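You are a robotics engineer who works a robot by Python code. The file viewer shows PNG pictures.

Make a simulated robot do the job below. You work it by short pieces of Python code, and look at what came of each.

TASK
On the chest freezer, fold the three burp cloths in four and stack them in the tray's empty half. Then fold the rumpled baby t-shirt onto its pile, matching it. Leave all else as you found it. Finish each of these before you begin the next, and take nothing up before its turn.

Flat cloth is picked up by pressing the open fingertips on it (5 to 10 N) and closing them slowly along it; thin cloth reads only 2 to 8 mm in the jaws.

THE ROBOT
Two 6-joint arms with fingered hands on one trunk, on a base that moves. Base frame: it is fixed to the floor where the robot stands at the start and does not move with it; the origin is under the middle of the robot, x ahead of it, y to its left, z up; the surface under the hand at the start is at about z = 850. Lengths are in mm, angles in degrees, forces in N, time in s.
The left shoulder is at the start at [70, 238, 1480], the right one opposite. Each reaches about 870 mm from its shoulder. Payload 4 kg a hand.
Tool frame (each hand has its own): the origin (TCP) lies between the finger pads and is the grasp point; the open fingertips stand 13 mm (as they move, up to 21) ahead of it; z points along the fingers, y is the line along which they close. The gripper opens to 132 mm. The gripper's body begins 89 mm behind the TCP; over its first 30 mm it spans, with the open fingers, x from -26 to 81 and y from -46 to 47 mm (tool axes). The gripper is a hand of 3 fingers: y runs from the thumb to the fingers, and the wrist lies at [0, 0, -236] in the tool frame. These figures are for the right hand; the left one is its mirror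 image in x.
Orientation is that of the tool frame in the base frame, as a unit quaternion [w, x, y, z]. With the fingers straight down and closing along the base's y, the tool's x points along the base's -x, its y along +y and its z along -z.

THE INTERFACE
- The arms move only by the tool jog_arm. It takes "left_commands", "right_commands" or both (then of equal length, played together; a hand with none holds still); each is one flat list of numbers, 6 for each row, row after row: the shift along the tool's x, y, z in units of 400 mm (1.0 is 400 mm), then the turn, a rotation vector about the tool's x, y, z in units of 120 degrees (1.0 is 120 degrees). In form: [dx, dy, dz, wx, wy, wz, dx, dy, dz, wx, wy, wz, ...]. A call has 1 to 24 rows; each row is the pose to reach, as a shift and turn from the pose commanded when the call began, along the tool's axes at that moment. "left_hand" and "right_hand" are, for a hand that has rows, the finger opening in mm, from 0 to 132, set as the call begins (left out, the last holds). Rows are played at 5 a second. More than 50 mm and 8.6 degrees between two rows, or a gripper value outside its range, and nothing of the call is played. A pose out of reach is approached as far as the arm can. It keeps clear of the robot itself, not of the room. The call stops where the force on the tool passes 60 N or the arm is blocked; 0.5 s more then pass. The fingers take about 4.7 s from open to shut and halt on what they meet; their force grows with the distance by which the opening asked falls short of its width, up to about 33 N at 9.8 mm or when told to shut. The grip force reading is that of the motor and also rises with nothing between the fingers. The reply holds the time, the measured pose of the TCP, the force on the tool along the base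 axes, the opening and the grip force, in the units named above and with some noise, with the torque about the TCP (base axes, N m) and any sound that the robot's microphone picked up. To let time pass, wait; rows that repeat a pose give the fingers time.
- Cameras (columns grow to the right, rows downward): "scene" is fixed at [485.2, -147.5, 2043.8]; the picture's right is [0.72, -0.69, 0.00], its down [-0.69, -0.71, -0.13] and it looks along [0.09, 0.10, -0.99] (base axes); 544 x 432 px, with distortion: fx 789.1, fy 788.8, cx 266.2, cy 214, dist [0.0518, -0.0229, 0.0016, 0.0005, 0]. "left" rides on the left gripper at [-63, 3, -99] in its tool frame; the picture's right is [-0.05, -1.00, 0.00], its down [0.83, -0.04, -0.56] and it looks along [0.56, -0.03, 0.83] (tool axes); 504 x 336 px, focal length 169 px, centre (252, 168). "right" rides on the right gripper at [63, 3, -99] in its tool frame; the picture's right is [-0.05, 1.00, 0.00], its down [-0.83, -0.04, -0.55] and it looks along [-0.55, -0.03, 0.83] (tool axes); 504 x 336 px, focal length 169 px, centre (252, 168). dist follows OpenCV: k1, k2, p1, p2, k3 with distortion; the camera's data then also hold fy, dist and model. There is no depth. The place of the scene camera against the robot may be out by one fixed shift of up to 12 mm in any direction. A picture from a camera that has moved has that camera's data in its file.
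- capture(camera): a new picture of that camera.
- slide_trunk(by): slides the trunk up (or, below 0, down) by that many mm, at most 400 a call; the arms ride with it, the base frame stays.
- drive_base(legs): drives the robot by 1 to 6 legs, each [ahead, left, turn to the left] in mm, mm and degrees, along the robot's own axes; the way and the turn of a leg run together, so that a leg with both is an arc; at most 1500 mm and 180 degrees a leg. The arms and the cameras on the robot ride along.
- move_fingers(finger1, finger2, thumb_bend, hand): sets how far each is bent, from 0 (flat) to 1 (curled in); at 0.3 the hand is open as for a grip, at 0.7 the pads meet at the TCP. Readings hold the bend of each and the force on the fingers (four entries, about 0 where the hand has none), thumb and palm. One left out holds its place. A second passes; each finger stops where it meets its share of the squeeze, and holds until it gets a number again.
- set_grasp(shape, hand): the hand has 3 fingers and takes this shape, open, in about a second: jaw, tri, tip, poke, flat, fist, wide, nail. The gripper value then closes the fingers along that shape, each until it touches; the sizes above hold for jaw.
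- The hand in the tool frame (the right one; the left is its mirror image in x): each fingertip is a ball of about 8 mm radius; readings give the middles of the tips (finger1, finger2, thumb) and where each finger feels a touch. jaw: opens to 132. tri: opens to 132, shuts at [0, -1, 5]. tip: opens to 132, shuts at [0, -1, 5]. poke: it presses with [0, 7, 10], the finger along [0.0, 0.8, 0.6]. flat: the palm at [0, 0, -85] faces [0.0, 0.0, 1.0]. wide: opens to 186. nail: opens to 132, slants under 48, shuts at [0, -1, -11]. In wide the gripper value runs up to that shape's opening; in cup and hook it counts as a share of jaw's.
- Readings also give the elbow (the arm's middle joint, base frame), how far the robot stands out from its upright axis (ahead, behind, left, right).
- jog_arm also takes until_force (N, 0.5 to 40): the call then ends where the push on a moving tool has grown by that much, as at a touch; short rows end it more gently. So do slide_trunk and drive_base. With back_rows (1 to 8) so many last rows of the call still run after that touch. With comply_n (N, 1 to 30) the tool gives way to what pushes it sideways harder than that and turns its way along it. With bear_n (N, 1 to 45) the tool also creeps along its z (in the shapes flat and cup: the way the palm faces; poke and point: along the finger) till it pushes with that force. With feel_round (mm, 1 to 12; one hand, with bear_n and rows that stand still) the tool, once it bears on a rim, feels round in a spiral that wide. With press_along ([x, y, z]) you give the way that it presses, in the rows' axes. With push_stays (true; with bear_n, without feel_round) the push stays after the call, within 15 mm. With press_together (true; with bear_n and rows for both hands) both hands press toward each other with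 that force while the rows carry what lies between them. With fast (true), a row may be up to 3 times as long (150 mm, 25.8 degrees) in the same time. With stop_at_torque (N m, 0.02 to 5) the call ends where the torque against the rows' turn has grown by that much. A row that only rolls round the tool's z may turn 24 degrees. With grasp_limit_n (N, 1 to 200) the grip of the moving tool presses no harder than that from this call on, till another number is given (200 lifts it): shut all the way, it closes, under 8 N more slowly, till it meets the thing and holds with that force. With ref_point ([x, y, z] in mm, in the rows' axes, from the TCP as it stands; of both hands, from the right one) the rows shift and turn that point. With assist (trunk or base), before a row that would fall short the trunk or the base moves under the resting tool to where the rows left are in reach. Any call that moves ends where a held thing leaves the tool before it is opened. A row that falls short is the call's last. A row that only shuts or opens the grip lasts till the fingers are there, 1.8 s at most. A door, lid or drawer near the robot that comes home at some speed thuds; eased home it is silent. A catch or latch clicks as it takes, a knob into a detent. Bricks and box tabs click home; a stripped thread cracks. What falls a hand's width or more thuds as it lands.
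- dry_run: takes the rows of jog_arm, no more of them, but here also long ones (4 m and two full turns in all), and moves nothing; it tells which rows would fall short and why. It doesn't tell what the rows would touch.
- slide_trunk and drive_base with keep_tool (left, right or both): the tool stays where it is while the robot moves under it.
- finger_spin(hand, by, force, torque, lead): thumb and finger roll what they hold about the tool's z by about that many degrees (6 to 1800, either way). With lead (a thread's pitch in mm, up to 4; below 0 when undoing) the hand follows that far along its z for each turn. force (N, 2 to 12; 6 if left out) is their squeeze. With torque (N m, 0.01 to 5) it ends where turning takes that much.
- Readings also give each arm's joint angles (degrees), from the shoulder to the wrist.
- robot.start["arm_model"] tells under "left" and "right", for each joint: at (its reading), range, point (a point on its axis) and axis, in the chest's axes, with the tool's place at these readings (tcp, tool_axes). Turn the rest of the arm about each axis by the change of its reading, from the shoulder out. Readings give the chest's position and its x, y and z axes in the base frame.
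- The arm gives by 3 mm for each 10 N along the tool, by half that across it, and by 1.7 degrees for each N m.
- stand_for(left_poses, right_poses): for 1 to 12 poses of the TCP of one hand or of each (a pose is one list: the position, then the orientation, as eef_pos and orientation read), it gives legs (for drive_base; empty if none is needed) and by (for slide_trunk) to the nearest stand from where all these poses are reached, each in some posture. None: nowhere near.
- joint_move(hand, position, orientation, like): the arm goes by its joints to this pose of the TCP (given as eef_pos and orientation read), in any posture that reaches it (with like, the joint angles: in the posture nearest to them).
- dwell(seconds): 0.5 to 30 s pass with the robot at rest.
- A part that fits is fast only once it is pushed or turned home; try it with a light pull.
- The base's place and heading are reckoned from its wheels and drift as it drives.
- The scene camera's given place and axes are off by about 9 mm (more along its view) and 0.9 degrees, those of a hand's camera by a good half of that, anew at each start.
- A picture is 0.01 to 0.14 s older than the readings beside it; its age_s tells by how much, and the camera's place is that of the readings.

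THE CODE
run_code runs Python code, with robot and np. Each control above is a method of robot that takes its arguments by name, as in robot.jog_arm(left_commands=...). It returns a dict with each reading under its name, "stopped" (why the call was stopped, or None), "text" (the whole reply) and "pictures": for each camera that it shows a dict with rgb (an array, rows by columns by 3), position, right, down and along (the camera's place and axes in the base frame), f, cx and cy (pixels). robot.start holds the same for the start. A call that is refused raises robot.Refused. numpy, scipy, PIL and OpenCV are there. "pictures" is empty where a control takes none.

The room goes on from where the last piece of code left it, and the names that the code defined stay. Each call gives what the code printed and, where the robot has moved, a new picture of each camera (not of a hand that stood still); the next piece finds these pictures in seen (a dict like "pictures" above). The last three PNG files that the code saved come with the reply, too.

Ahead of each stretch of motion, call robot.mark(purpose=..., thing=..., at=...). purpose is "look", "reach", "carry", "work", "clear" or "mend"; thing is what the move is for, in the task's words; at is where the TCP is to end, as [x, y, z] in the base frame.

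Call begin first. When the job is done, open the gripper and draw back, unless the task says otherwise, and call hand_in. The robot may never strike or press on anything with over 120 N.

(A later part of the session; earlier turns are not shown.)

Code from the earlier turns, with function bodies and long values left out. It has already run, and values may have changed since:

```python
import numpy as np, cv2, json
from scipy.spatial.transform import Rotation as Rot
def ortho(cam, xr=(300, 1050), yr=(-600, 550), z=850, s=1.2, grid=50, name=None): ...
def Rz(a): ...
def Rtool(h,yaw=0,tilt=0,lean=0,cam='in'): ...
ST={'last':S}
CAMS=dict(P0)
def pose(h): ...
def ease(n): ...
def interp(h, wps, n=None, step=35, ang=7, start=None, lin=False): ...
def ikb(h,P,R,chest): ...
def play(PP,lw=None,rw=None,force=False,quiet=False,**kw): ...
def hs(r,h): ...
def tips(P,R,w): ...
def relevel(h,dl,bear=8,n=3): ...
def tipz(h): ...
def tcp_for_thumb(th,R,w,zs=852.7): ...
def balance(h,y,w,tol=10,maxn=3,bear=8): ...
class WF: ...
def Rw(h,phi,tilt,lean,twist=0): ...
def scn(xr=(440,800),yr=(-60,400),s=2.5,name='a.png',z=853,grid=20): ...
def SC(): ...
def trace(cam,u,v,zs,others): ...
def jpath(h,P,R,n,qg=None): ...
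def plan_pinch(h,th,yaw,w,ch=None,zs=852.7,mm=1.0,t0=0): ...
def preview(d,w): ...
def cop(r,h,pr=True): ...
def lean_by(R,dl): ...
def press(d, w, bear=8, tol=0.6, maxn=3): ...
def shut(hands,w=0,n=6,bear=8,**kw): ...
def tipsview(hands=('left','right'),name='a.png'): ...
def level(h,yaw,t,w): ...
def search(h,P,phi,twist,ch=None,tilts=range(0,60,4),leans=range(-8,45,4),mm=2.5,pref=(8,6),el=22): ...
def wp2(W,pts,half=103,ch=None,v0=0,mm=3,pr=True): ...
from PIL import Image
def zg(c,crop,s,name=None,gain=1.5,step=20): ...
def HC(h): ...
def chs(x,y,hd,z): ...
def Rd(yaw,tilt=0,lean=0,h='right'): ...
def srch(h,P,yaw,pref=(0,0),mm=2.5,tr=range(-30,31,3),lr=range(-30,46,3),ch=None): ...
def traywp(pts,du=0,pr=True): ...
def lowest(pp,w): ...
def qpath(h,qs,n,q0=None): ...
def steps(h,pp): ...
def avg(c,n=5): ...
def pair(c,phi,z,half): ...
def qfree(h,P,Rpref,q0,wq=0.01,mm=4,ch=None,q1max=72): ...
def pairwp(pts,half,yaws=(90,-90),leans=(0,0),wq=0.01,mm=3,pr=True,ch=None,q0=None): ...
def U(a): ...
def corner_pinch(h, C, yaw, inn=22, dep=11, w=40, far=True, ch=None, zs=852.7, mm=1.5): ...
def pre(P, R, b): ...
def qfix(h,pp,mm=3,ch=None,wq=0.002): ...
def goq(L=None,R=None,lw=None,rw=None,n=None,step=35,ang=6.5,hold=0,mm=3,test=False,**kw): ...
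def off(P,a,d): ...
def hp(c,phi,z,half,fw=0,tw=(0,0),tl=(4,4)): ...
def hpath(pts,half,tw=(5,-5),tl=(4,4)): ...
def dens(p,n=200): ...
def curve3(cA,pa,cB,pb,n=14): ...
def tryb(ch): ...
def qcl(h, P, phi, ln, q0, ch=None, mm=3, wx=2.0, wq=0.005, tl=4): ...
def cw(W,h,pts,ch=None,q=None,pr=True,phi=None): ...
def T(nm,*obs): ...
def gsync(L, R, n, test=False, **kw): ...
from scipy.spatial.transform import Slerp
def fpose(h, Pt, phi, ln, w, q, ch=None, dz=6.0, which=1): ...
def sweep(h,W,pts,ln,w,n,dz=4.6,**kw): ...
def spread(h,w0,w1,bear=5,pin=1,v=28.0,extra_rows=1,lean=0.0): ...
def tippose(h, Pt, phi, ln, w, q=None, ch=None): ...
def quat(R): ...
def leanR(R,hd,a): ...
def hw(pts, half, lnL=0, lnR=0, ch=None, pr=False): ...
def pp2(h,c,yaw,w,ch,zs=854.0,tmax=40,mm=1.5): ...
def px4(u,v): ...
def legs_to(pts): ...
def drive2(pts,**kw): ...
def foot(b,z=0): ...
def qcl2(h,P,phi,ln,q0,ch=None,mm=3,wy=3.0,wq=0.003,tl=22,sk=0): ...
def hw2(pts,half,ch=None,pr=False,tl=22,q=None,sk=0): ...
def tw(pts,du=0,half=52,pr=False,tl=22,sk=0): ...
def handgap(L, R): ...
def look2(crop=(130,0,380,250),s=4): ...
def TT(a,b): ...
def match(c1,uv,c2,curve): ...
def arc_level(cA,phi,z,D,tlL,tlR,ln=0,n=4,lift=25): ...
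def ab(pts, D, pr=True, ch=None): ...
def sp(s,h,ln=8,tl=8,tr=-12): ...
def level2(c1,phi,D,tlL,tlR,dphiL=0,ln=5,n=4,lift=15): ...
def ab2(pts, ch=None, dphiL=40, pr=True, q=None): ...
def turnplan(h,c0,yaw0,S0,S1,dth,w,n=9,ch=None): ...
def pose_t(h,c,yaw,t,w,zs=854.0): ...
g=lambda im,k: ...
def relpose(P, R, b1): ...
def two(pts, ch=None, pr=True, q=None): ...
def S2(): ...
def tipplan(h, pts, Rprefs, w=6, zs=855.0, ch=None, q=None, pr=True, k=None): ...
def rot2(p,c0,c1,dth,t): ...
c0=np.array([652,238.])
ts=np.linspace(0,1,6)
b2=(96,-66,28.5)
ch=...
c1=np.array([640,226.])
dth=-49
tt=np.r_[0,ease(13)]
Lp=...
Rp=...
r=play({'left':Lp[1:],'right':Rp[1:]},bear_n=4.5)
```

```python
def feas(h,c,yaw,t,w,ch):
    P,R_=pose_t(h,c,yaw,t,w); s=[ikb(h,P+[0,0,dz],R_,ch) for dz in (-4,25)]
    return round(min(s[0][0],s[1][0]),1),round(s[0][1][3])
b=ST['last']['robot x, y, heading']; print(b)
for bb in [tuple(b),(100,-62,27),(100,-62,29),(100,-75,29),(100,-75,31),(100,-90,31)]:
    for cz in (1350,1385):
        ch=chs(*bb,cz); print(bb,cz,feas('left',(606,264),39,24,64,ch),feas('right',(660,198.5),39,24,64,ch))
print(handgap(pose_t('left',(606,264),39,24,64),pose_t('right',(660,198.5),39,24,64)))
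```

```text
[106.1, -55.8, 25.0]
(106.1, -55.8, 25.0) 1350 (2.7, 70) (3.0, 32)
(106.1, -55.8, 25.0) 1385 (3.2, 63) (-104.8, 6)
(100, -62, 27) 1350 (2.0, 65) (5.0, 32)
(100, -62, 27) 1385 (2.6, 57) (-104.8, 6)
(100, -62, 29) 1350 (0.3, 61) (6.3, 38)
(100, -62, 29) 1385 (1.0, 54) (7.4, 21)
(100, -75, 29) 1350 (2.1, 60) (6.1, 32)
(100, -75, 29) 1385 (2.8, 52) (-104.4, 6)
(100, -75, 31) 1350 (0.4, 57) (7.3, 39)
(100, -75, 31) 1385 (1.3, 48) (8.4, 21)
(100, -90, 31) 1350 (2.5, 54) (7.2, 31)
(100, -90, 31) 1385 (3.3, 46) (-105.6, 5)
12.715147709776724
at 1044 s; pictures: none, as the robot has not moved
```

```python
A=pose_t('left',(606,264),39,24,64,zs=855); B=pose_t('right',(660,198.5),39,24,64,zs=855)
PL,RL=pose('left'); PR,RR=pose('right')
mid=lambda R0_,R1_,t: Slerp([0,1],Rot.from_matrix([R0_,R1_]))(t).as_matrix()
L=[(PL+[-3,2,18],RL),(np.array([690,300,915.]),mid(RL,A[1],.5)),(A[0]+[-2,3,32],A[1])]
R=[(PR+[3,-2,18],RR),(np.array([600,160,915.]),mid(RR,B[1],.5)),(B[0]+[2,-3,32],B[1])]
pp=gsync(L,R,14,test=True); print([round(handgap(a,b)) for a,b in zip(pp['left'],pp['right'])])
robot.mark(purpose='reach',thing='pink burp cloth',at=[633.,231.,870.])
r=play(pp,lw=64,rw=64)
avg('left',4); avg('right',4); avg('scene',4)
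Image.fromarray(np.hstack([g(ortho(HC(h),xr=(540,740),yr=(130,330),s=4.5,grid=10,z=857),1.4) for h in('left','right')])).save('a.png')
```

```text
dist [267, 264, 255, 238, 215, 192, 172, 156, 139, 124, 110, 101, 97, 95] (np.float64(17.1), np.float64(3.7)) (np.float64(21.2), np.float64(4.7)) low 870 863
[126, 125, 122, 113, 98, 80, 65, 56, 46, 44, 36, 29, 24, 20]
NOTE ["left joints allow a turn about the tool's z of: [190.0, -150.0]", "right joints allow a turn about the tool's z of: [170.0, -160.0]"]
t 1048.0 stopped None
  left [603.3, 267.9, 901.1] F [0.2, -0.2, 0.1] w 64.2 gf 0.1 q [26.6, -8.8, 0.0, 75.4, 14.3, -91.8, 18.3]
  right [662.5, 193.8, 901.6] F [0.0, 0.7, -0.5] w 63.8 gf 0.1 q [45.2, -13.3, 0.0, 43.4, 14.8, -88.6, -5.0]
at 1048 s; pictures: scene, right, left, a.png
```

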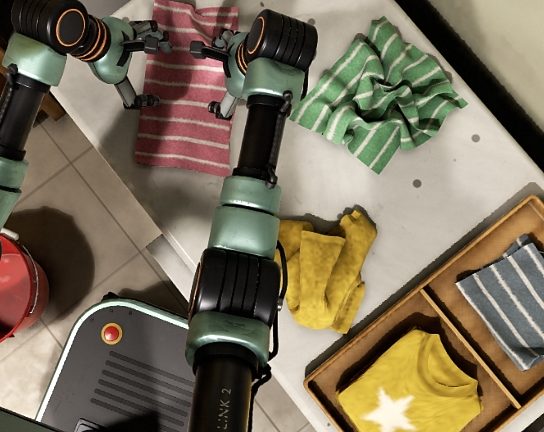

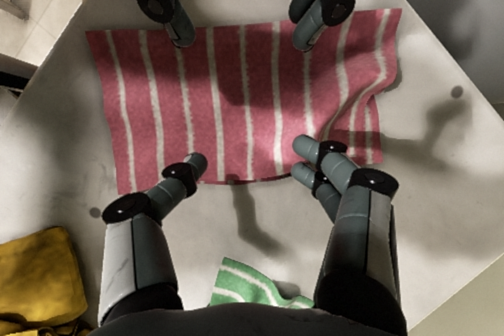

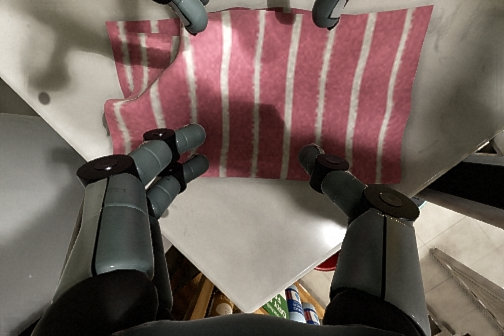

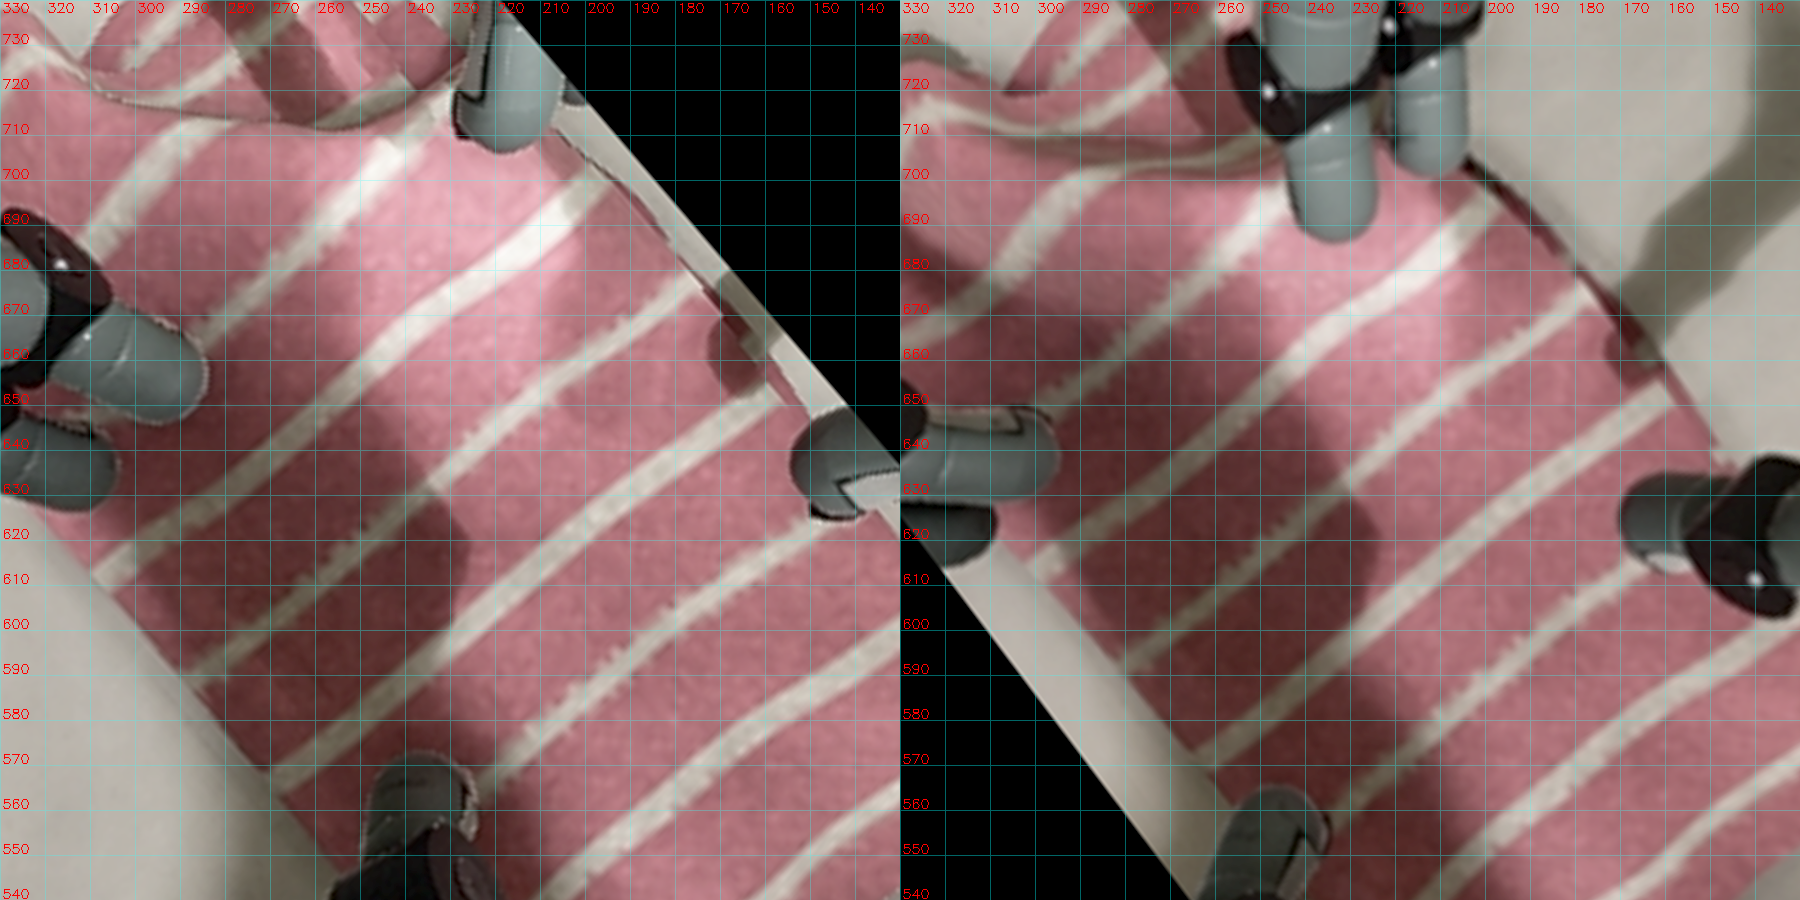

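```python
avg('left',8); avg('right',8); avg('scene',8)
A_=zg(CAMS['left'],(90,0,230,150),6,None,1.4,10); B_=zg(CAMS['right'],(280,20,420,170),6,None,1.4,10)
C_=zg(CAMS['scene'],(140,0,260,60),14,None,1.2,10)
Image.fromarray(np.vstack([np.hstack([A_,B_]),C_])).save('a.png')
```

```text
at 1048 s; pictures: a.png
```

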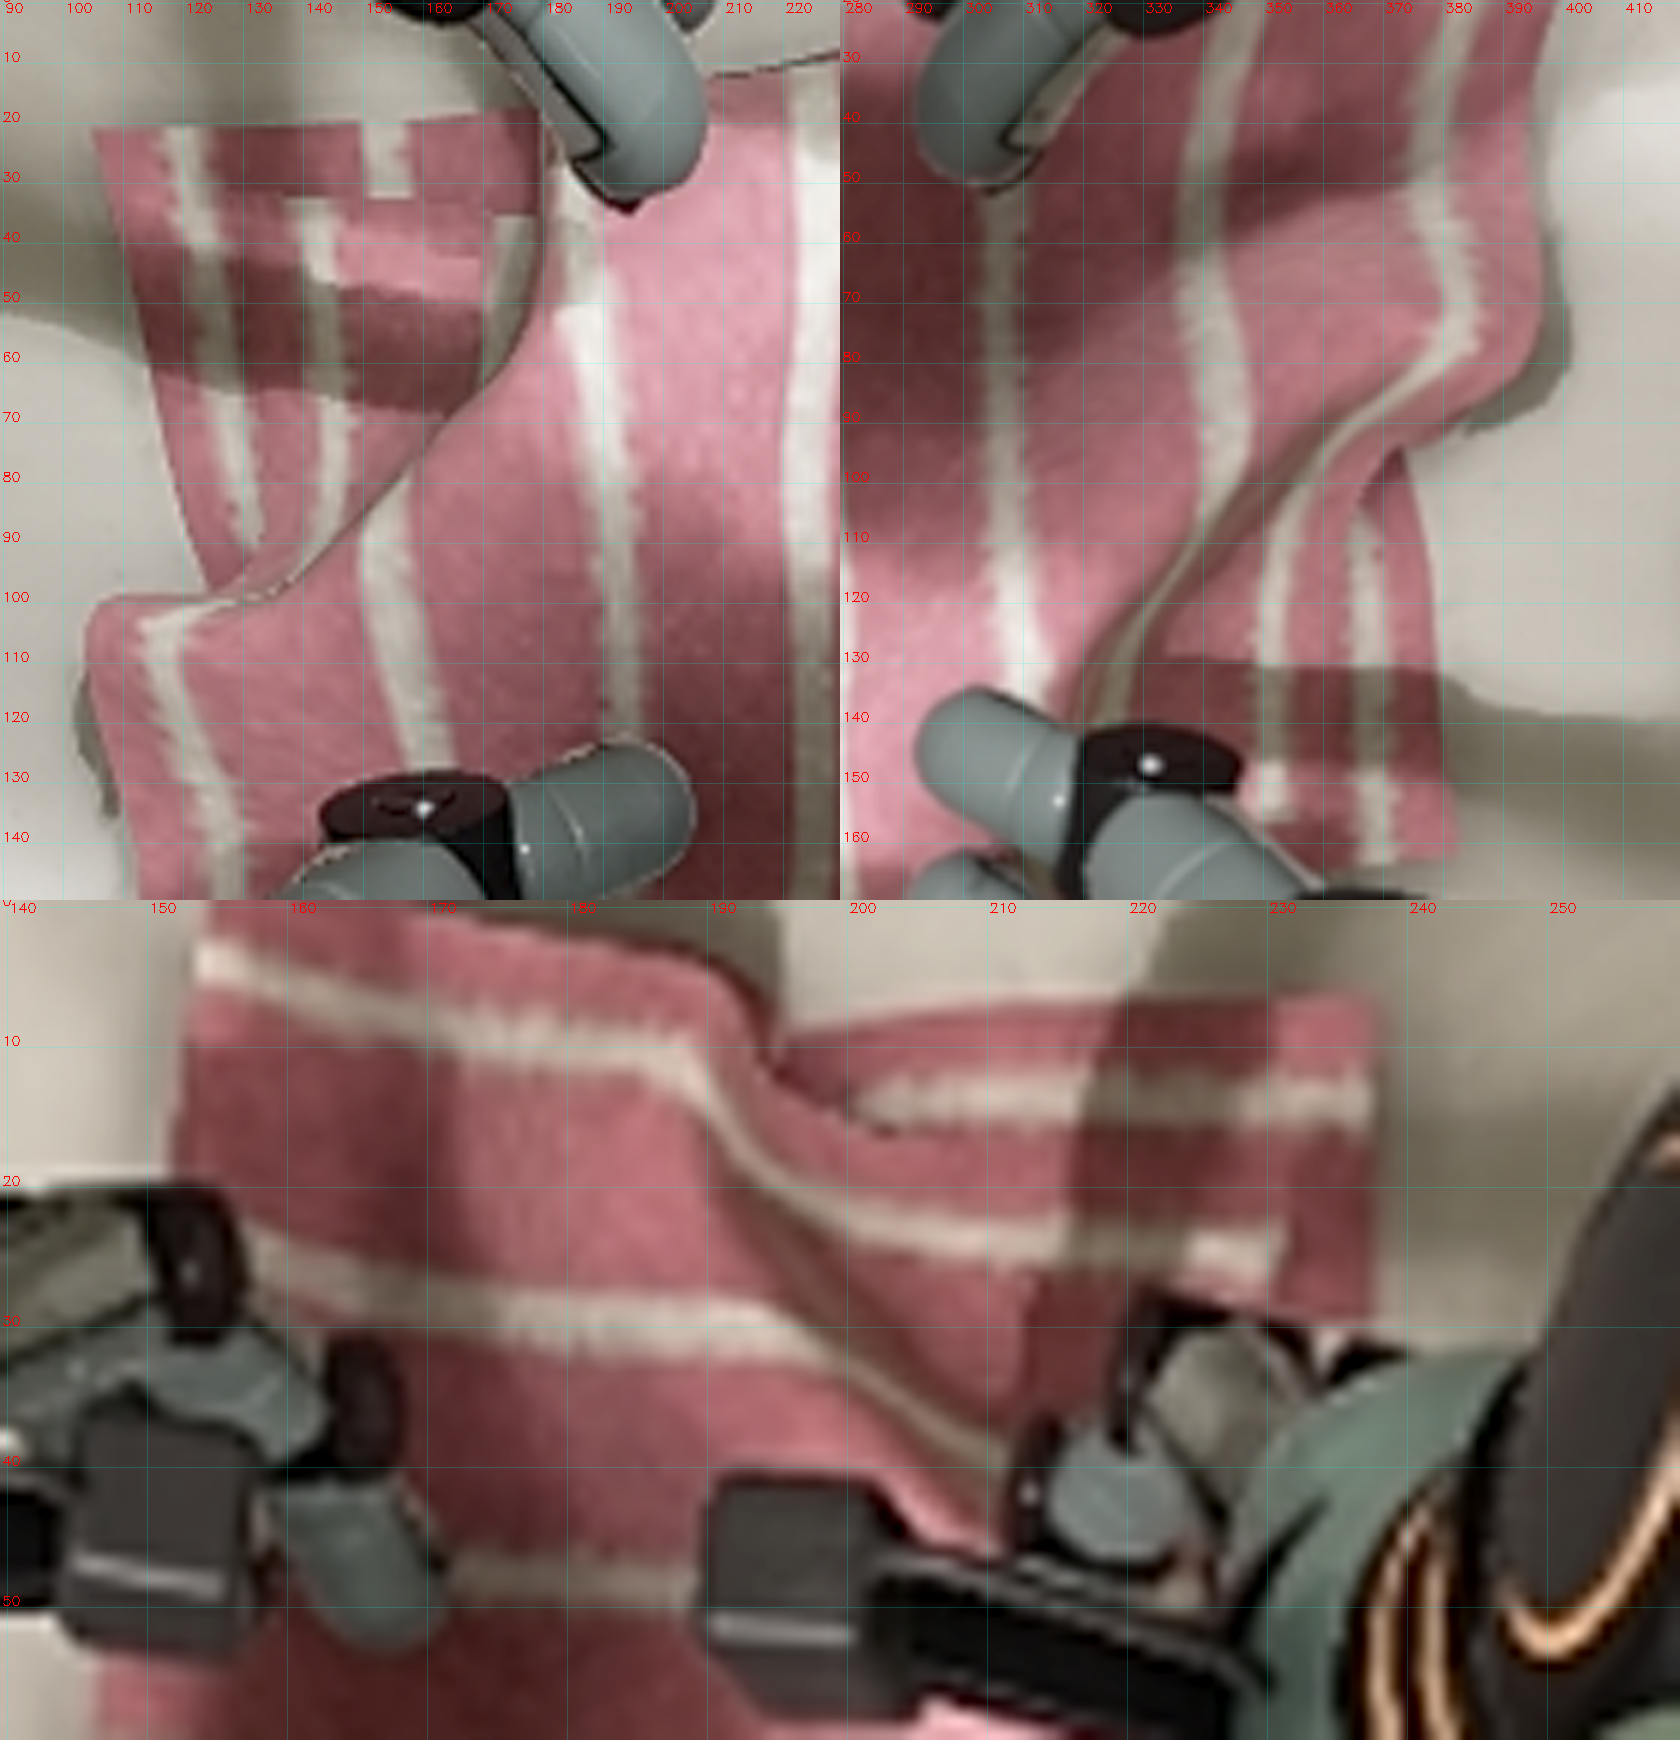

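```python
A=pose_t('left',(604,266.5),38.6,24,64,zs=855); B=pose_t('right',(657,200.5),38.6,24,64,zs=855); print(handgap(A,B))
r=goq(L=[(A[0]+[0,0,12],A[1])],R=[(B[0]+[0,0,12],B[1])],n=3,quiet=True)
ys=press({'left':A,'right':B},64,bear=9)
look2((130,40,380,240),4)
```

```text
12.426443352724117
   left cop 13.5 Fz -8.4 z 867.3 lean 3.4 w 63.8 ff [0.0, 3.7, 0.0, 0.0, 0.4, 0.0]
   right cop 33.1 Fz -12.0 z 868.1 lean 3.4 w 63.3 ff [0.0, 0.3, 0.1, 0.1, 1.6, 0.0]
   left cop 5.3 Fz -10.6 z 867.1 lean 3.3 w 63.6 ff [0.0, 4.6, 0.1, 0.0, 1.0, 0.1]
   right cop 28.0 Fz -8.4 z 868.2 lean 3.7 w 63.3 ff [0.0, 0.0, 0.0, 0.0, 1.3, 0.0]
   left cop 3.4 Fz -8.3 z 867.5 lean 3.2 w 63.8 ff [0.0, 3.5, 0.2, 0.1, 0.8, 0.0]
   right cop -1.5 Fz -10.8 z 868.2 lean 4.1 w 63.8 ff [0.0, 0.1, 0.1, 0.0, 5.9, 0.1]
at 1053 s; pictures: scene, right, left, a.png
```

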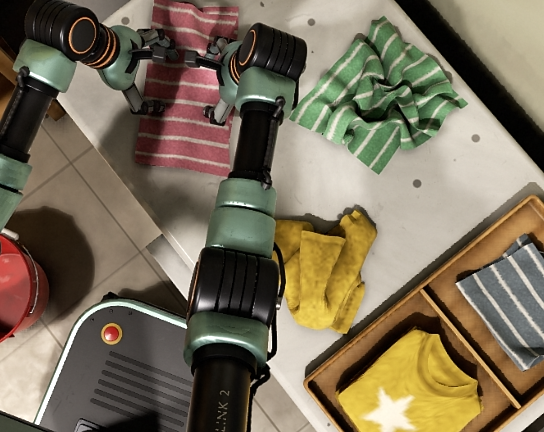

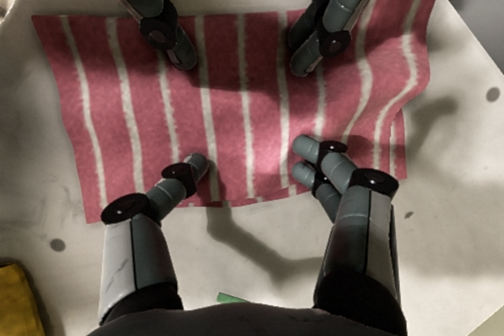

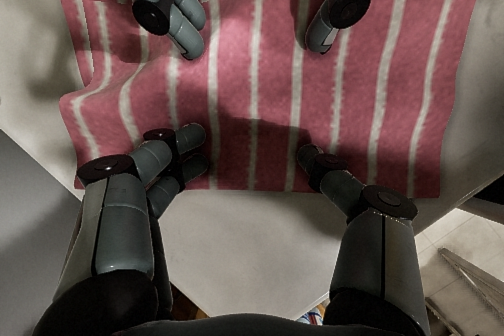

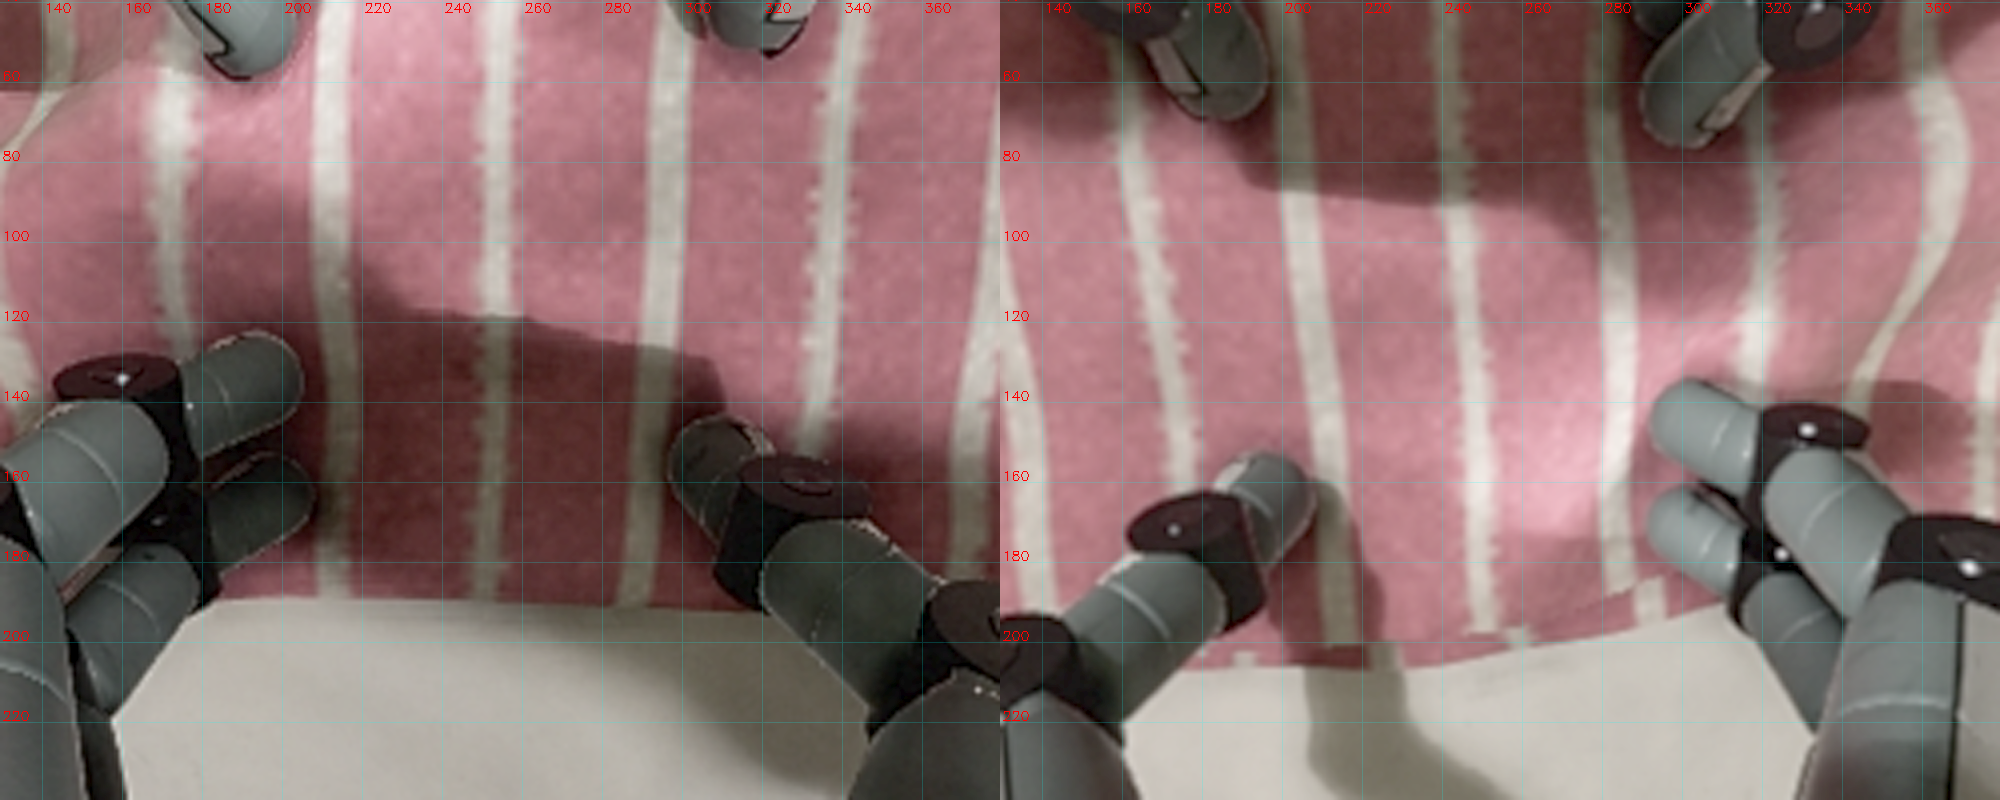

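```python
robot.mark(purpose='work',thing='pink burp cloth',at=[630.,233.,868.])
r=shut(['left','right'],20,8,bear=9,grasp_limit_n=15)
look2((130,40,380,240),4)
```

```text
[] 1055.8
left [607.5, 265.1, 866.6] F [-0.2, 0.8, 10.3] w 15.0 gf 0.5 ff [0.0, 2.1, 0.1, 0.0, 0.0, 0.0] tips [[-12.7, 13.1, 4.8], [12.6, 19.1, 3.2], [-0.3, -10.7, 2.5]] touch [None, [15.0, 17.0, 12.2], None]
right [657.5, 204.8, 867.2] F [1.6, 0.3, 10.0] w 13.5 gf 0.8 ff [0.0, 0.0, 0.0, 0.0, 0.0, 0.0] tips [[12.0, 11.8, 5.4], [-12.1, 17.1, 3.3], [-0.6, -10.7, 3.8]] touch None
at 1056 s; pictures: scene, right, left, a.png
```

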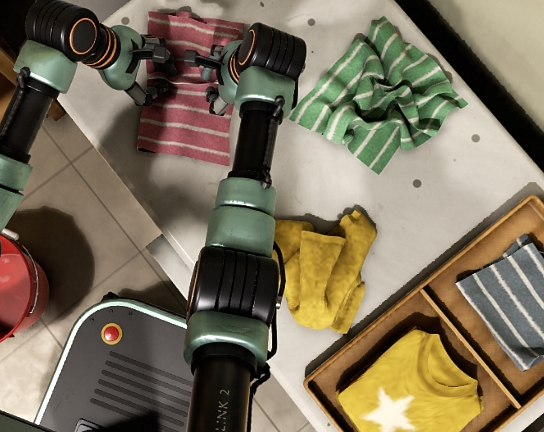

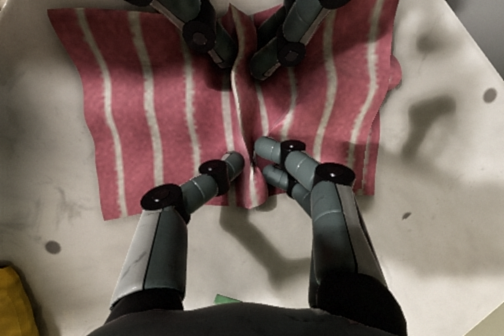

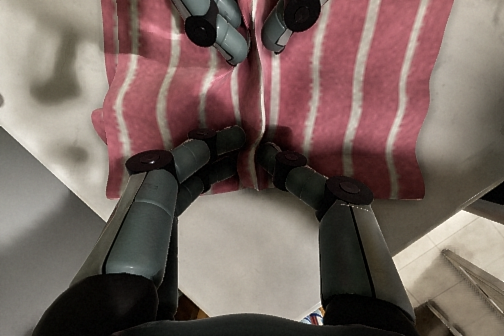

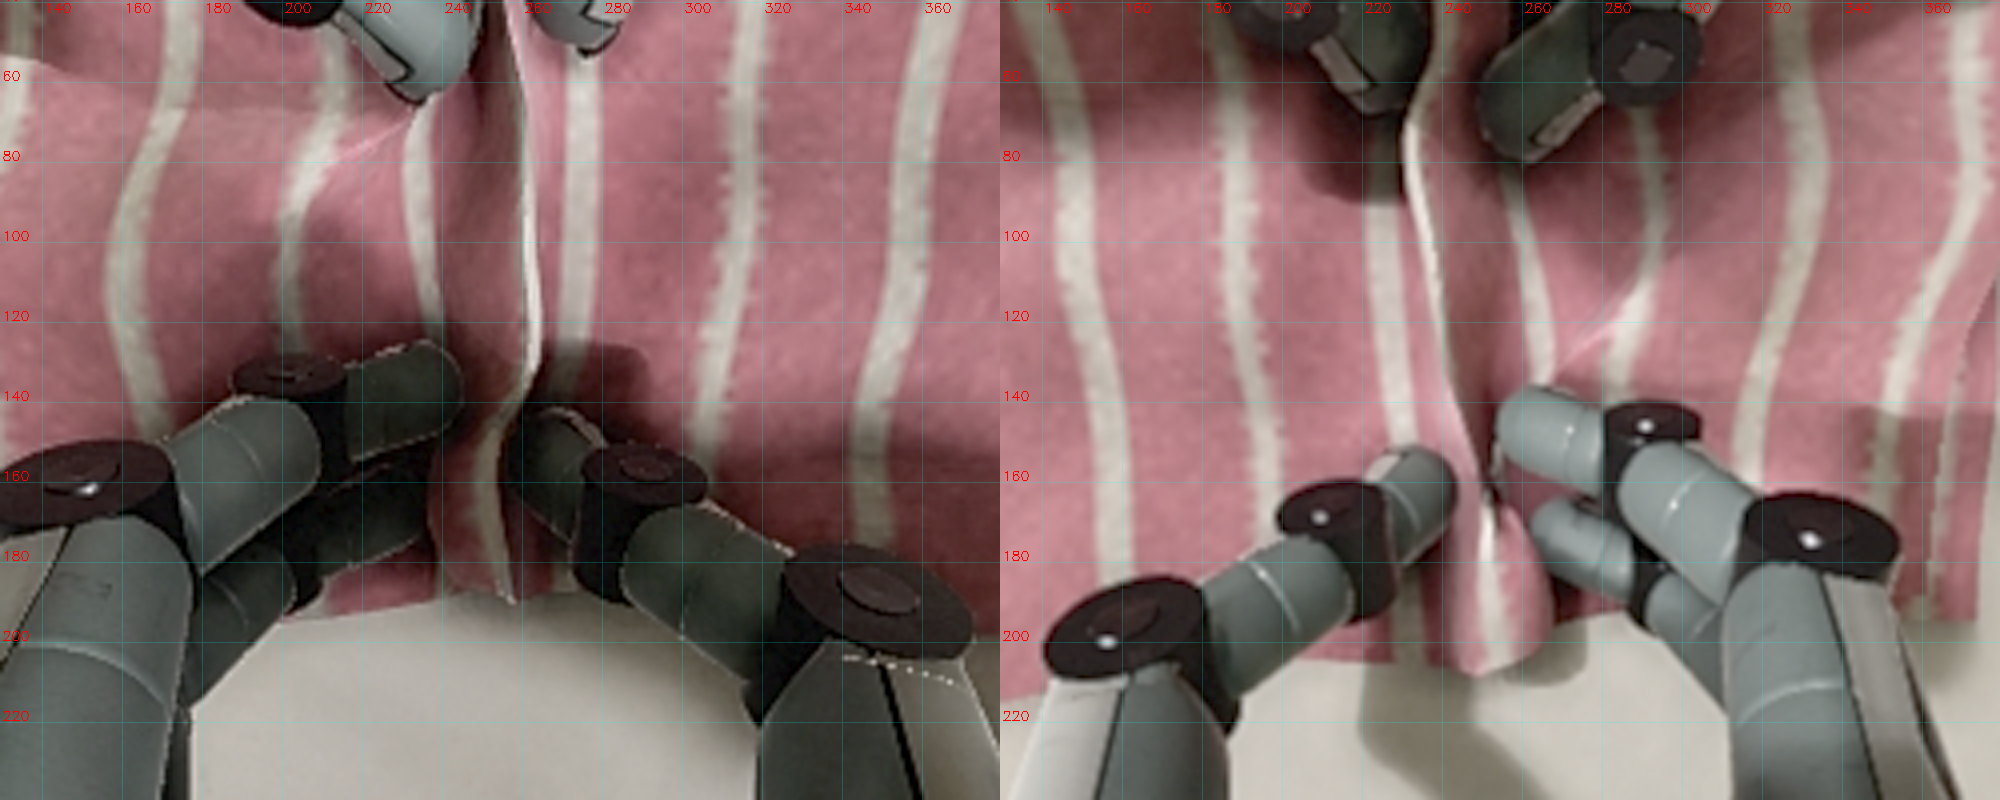

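```python
r=shut(['left','right'],0,5,bear=9,grasp_limit_n=15)
look2((130,40,380,240),4)
```

```text
[] 1057.5
left [608.3, 264.7, 866.4] F [1.6, 1.2, 10.5] w 9.3 gf 15.0 ff [0.0, 1.6, 0.0, 0.0, 0.1, 0.0] tips [[-12.3, 7.9, 3.5], [11.7, 14.5, 2.8], [0.1, -5.2, 1.1]] touch [None, [15.6, 12.7, 13.3], None]
right [657.0, 205.1, 867.1] F [0.8, 1.4, 10.1] w 11.8 gf 15.0 ff [0.1, 0.1, 0.0, 0.1, 0.0, 0.0] tips [[11.9, 8.3, 4.4], [-11.4, 14.8, 3.1], [0.1, -7.5, 2.5]] touch None
at 1058 s; pictures: scene, left, a.png
```

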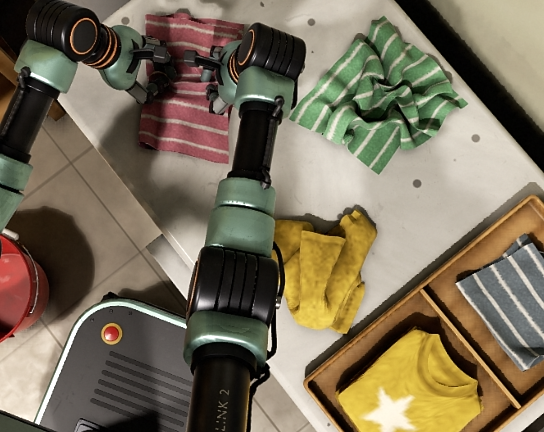

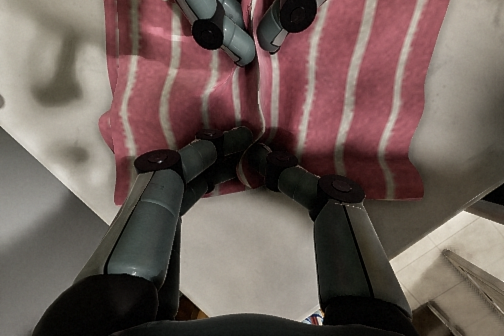

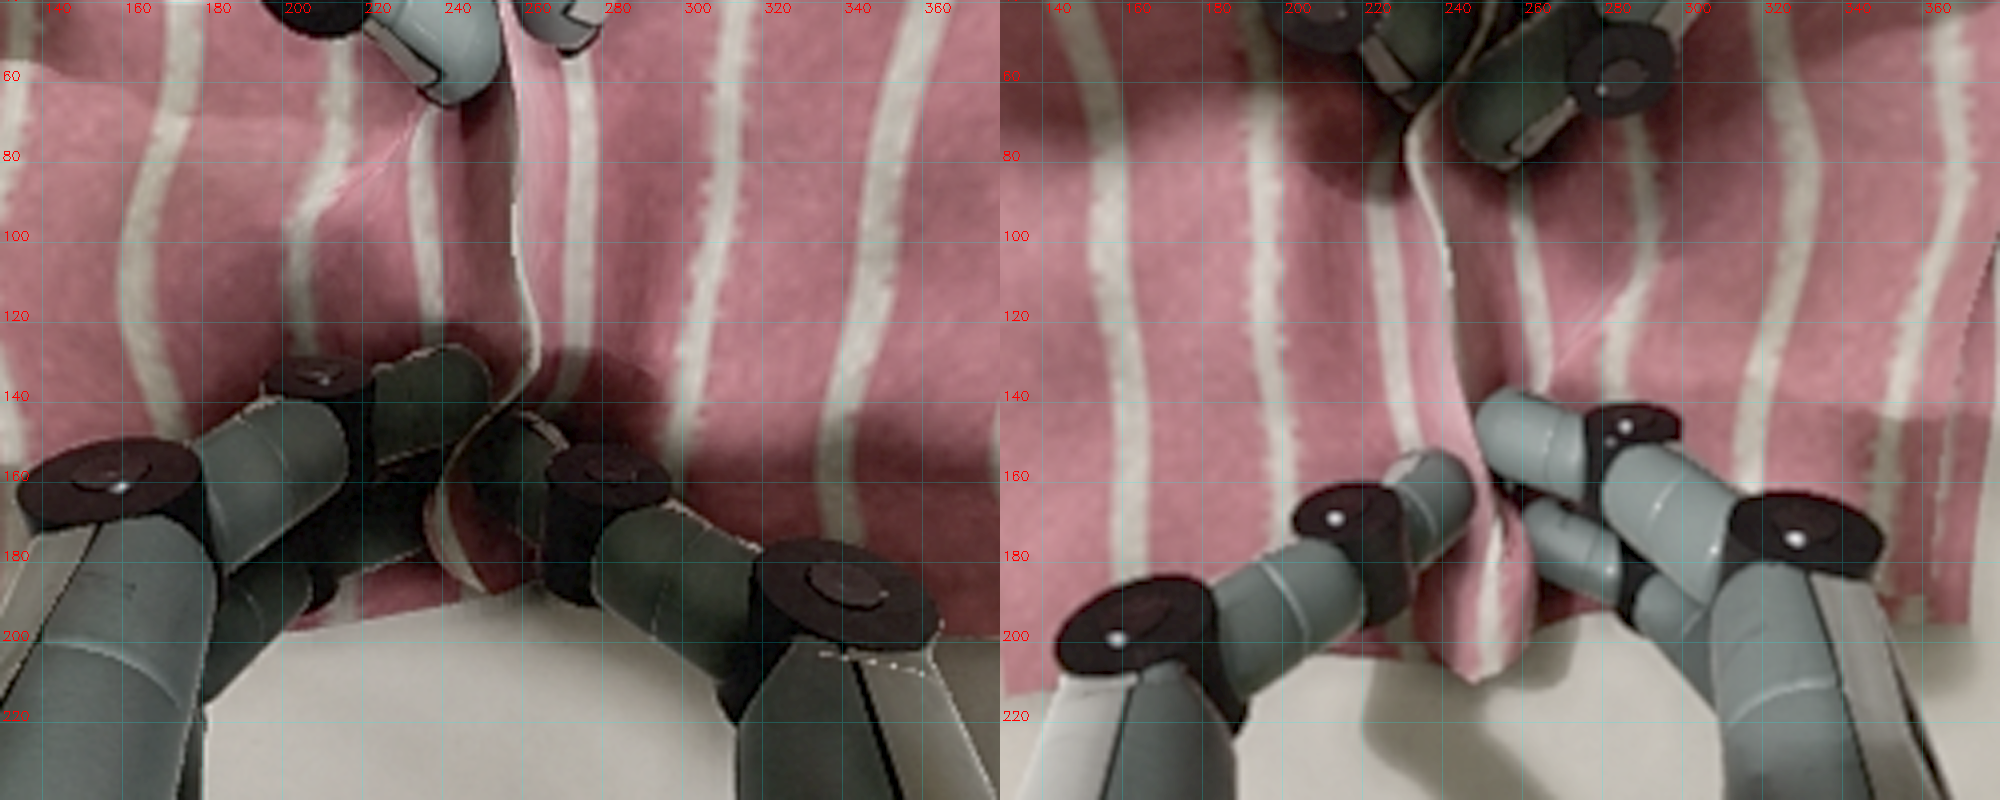

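```python
robot.mark(purpose='carry',thing='pink burp cloth',at=[690.,216.,1062.])
L,R=two([((633,234),38.8,885,78,3,24,24),((640,232),37,945,79,4,24,24),((660,225),32,1005,80,6,25,25)])
print([round(handgap(a,b),1) for a,b in zip(L,R)])
r=gsync(L,R,14); hs(r,'left'); hs(r,'right')
look2((100,0,420,300),3)
avg('scene',4); Image.fromarray(zg(CAMS['scene'],(110,0,330,130),7,None,1.3,10)).save('b.png')
```

```text
[609. 264. 885.] [28, -8, 0, 69, 15, -88, 17] [ 0.05 -0.41 -0.91] | [657. 204. 885.] [49, -14, 0, 32, 15, -81, -6] [ 0.05  0.41 -0.91]
[616. 264. 945.] [31, -10, 0, 76, 14, -96, 18] [ 0.06 -0.41 -0.91] | [664. 200. 945.] [47, -14, 0, 47, 15, -93, -1] [ 0.05  0.42 -0.91]
[ 639.  259. 1005.] [38, -11, 0, 75, 15, -102, 16] [ 0.1  -0.42 -0.9 ] | [ 681.  191. 1005.] [46, -14, 0, 61, 16, -100, 5] [ 0.09  0.42 -0.9 ]
[np.float64(2.4), np.float64(5.5), np.float64(8.4)]
dist [77, 78, 78, 79, 79, 79, 79, 79, 79, 79, 80, 80, 80, 80] (np.float64(12.7), np.float64(1.1)) (np.float64(12.8), np.float64(1.1)) low 856 856
NOTE ["left joints allow a turn about the tool's z of: [180.0, -150.0]", "right joints allow a turn about the tool's z of: [160.0, -170.0]"]
t 1060.8 stopped None
  left [638.8, 259.1, 997.9] F [1.1, -1.2, 0.3] w 4.9 gf 6.9 q [37.0, -11.0, 0.0, 75.7, 15.1, -102.1, 16.2]
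  right [680.8, 190.4, 999.1] F [-0.8, 1.9, -1.0] w 9.7 gf 14.4 q [44.5, -13.2, 0.0, 62.2, 16.0, -101.1, 4.8]
left [638.8, 259.1, 997.9] F [1.1, -1.2, 0.3] w 4.9 gf 6.9 ff [0.1, 0.0, 0.1, 0.0, 0.1, 0.0] tips [[-11.8, 7.9, 5.1], [12.2, 14.5, 3.8], [0.5, -4.9, 1.3]] touch None
right [680.8, 190.4, 999.1] F [-0.8, 1.9, -1.0] w 9.7 gf 14.4 ff [0.1, 0.1, 0.0, 0.0, 0.0, 0.0] tips [[11.9, 8.3, 4.4], [-12.5, 12.1, 2.8], [-0.7, -5.1, 0.6]] touch None
at 1062 s; pictures: scene, right, left, a.png, b.png
```

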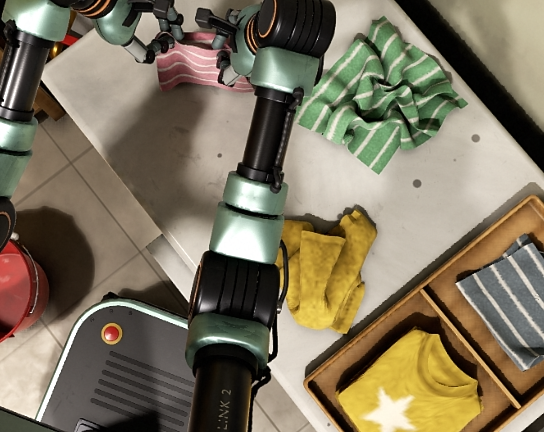

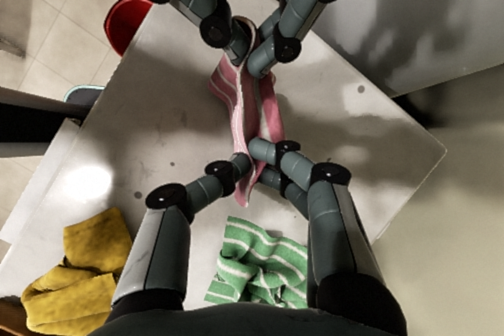

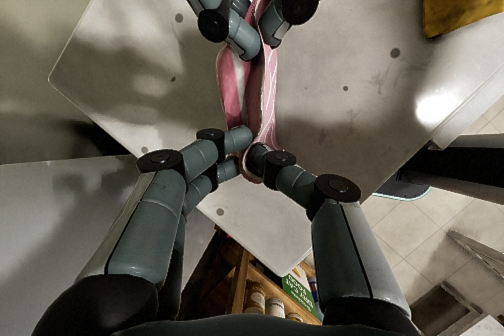

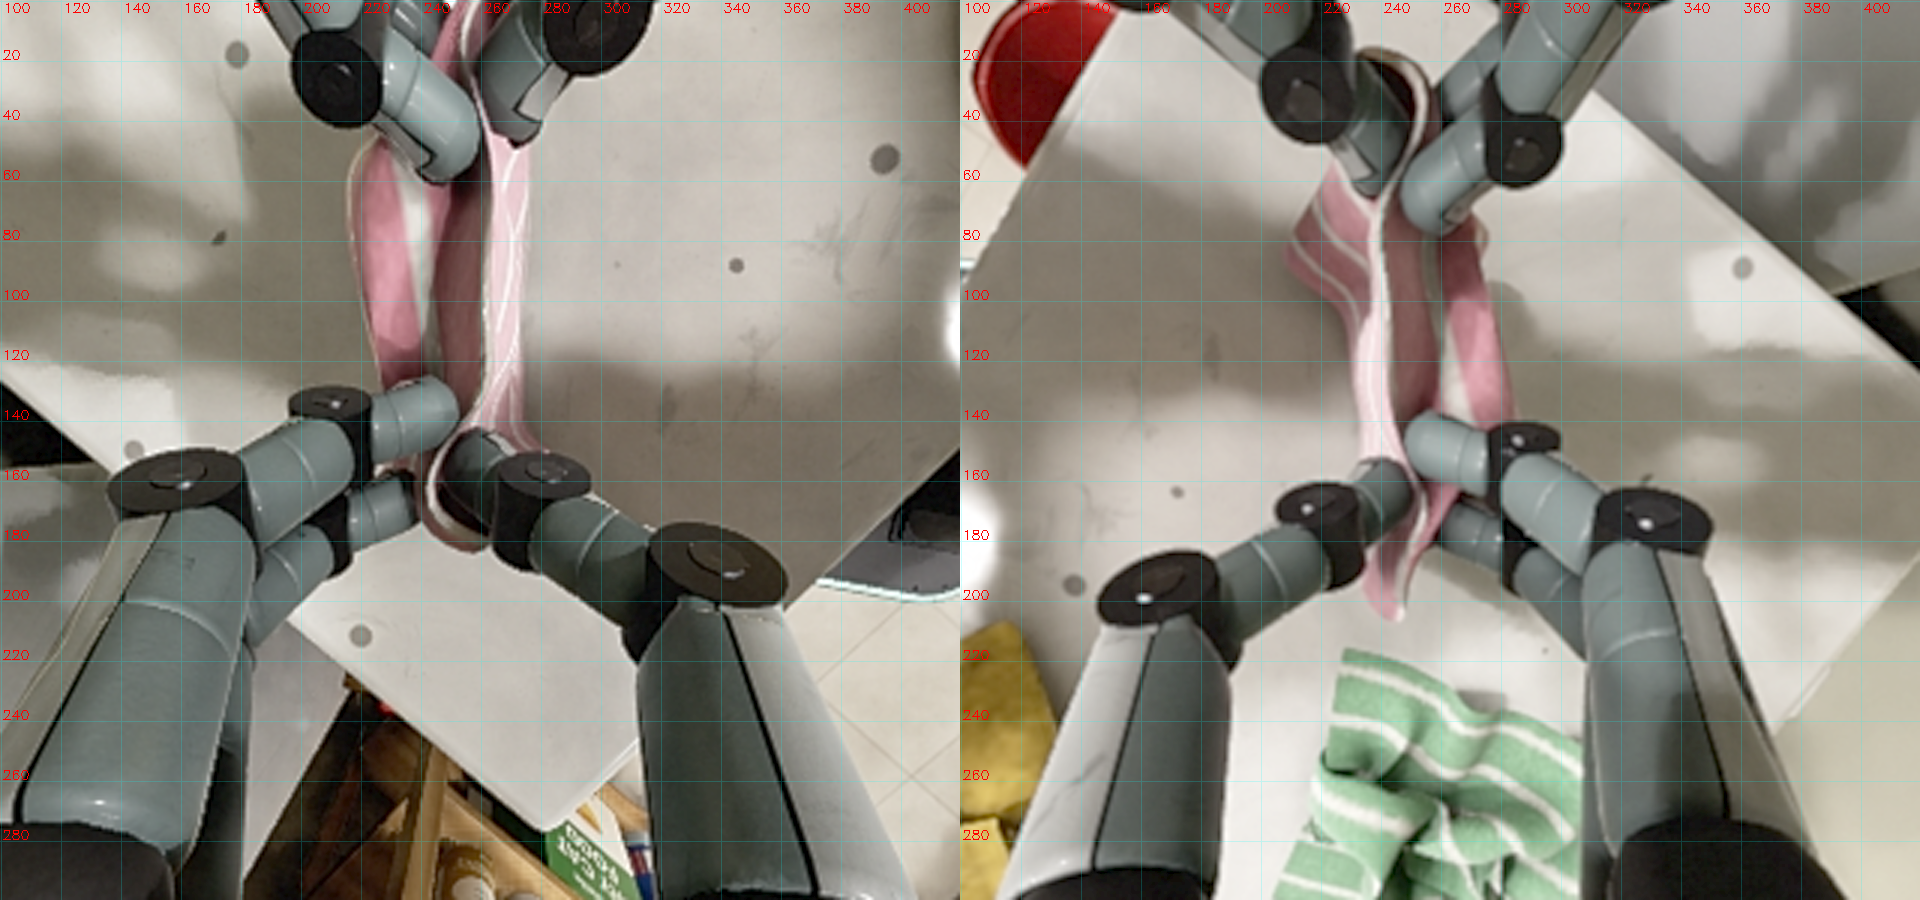

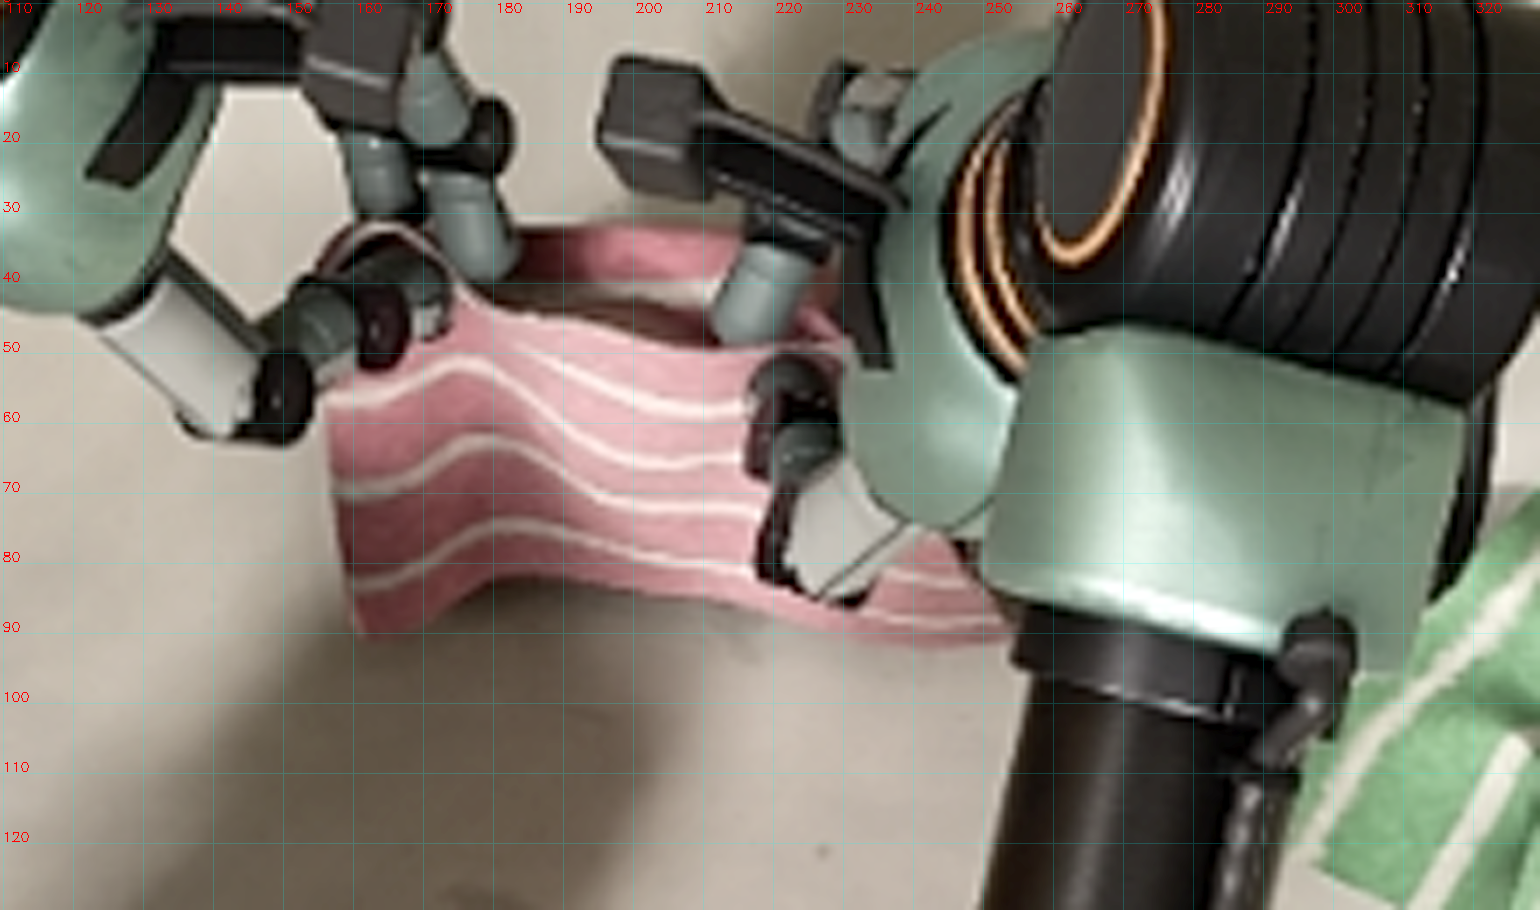

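```python
avg('left',8); avg('right',8)
A_=zg(CAMS['left'],(195,30,305,190),7,None,1.6,10); B_=zg(CAMS['right'],(195,50,305,210),7,None,1.5,10)
Image.fromarray(np.hstack([A_,B_])).save('a.png')
PL,RL=pose('left'); PR,RR=pose('right'); c=(PL+PR)/2
F=lambda p:(Rz(-32)@(p-c)).round()
for uv in [(217,75),(220,100),(227,125)]:
    p,e=match(HC('left'),uv,HC('right'),[(272,75),(278,100),(282,125),(284,142)]); print('edge',F(p),e)
for uv in [(236,70),(241,100),(242,125)]:
    p,e=match(HC('left'),uv,HC('right'),[(262,85),(263,110),(268,135),(270,142)]); print('stripe',F(p),e)
```

```text
edge [ 36. -26. -40.] 2.2
edge [  62.  -26. -142.] 1.0
edge [ 29.  16. -46.] 0.0
stripe [ 19. -25. -26.] 0.4
stripe [ 14.  -4. -30.] 0.0
stripe [ 12.  17. -18.] 0.2
at 1062 s; pictures: a.png
```

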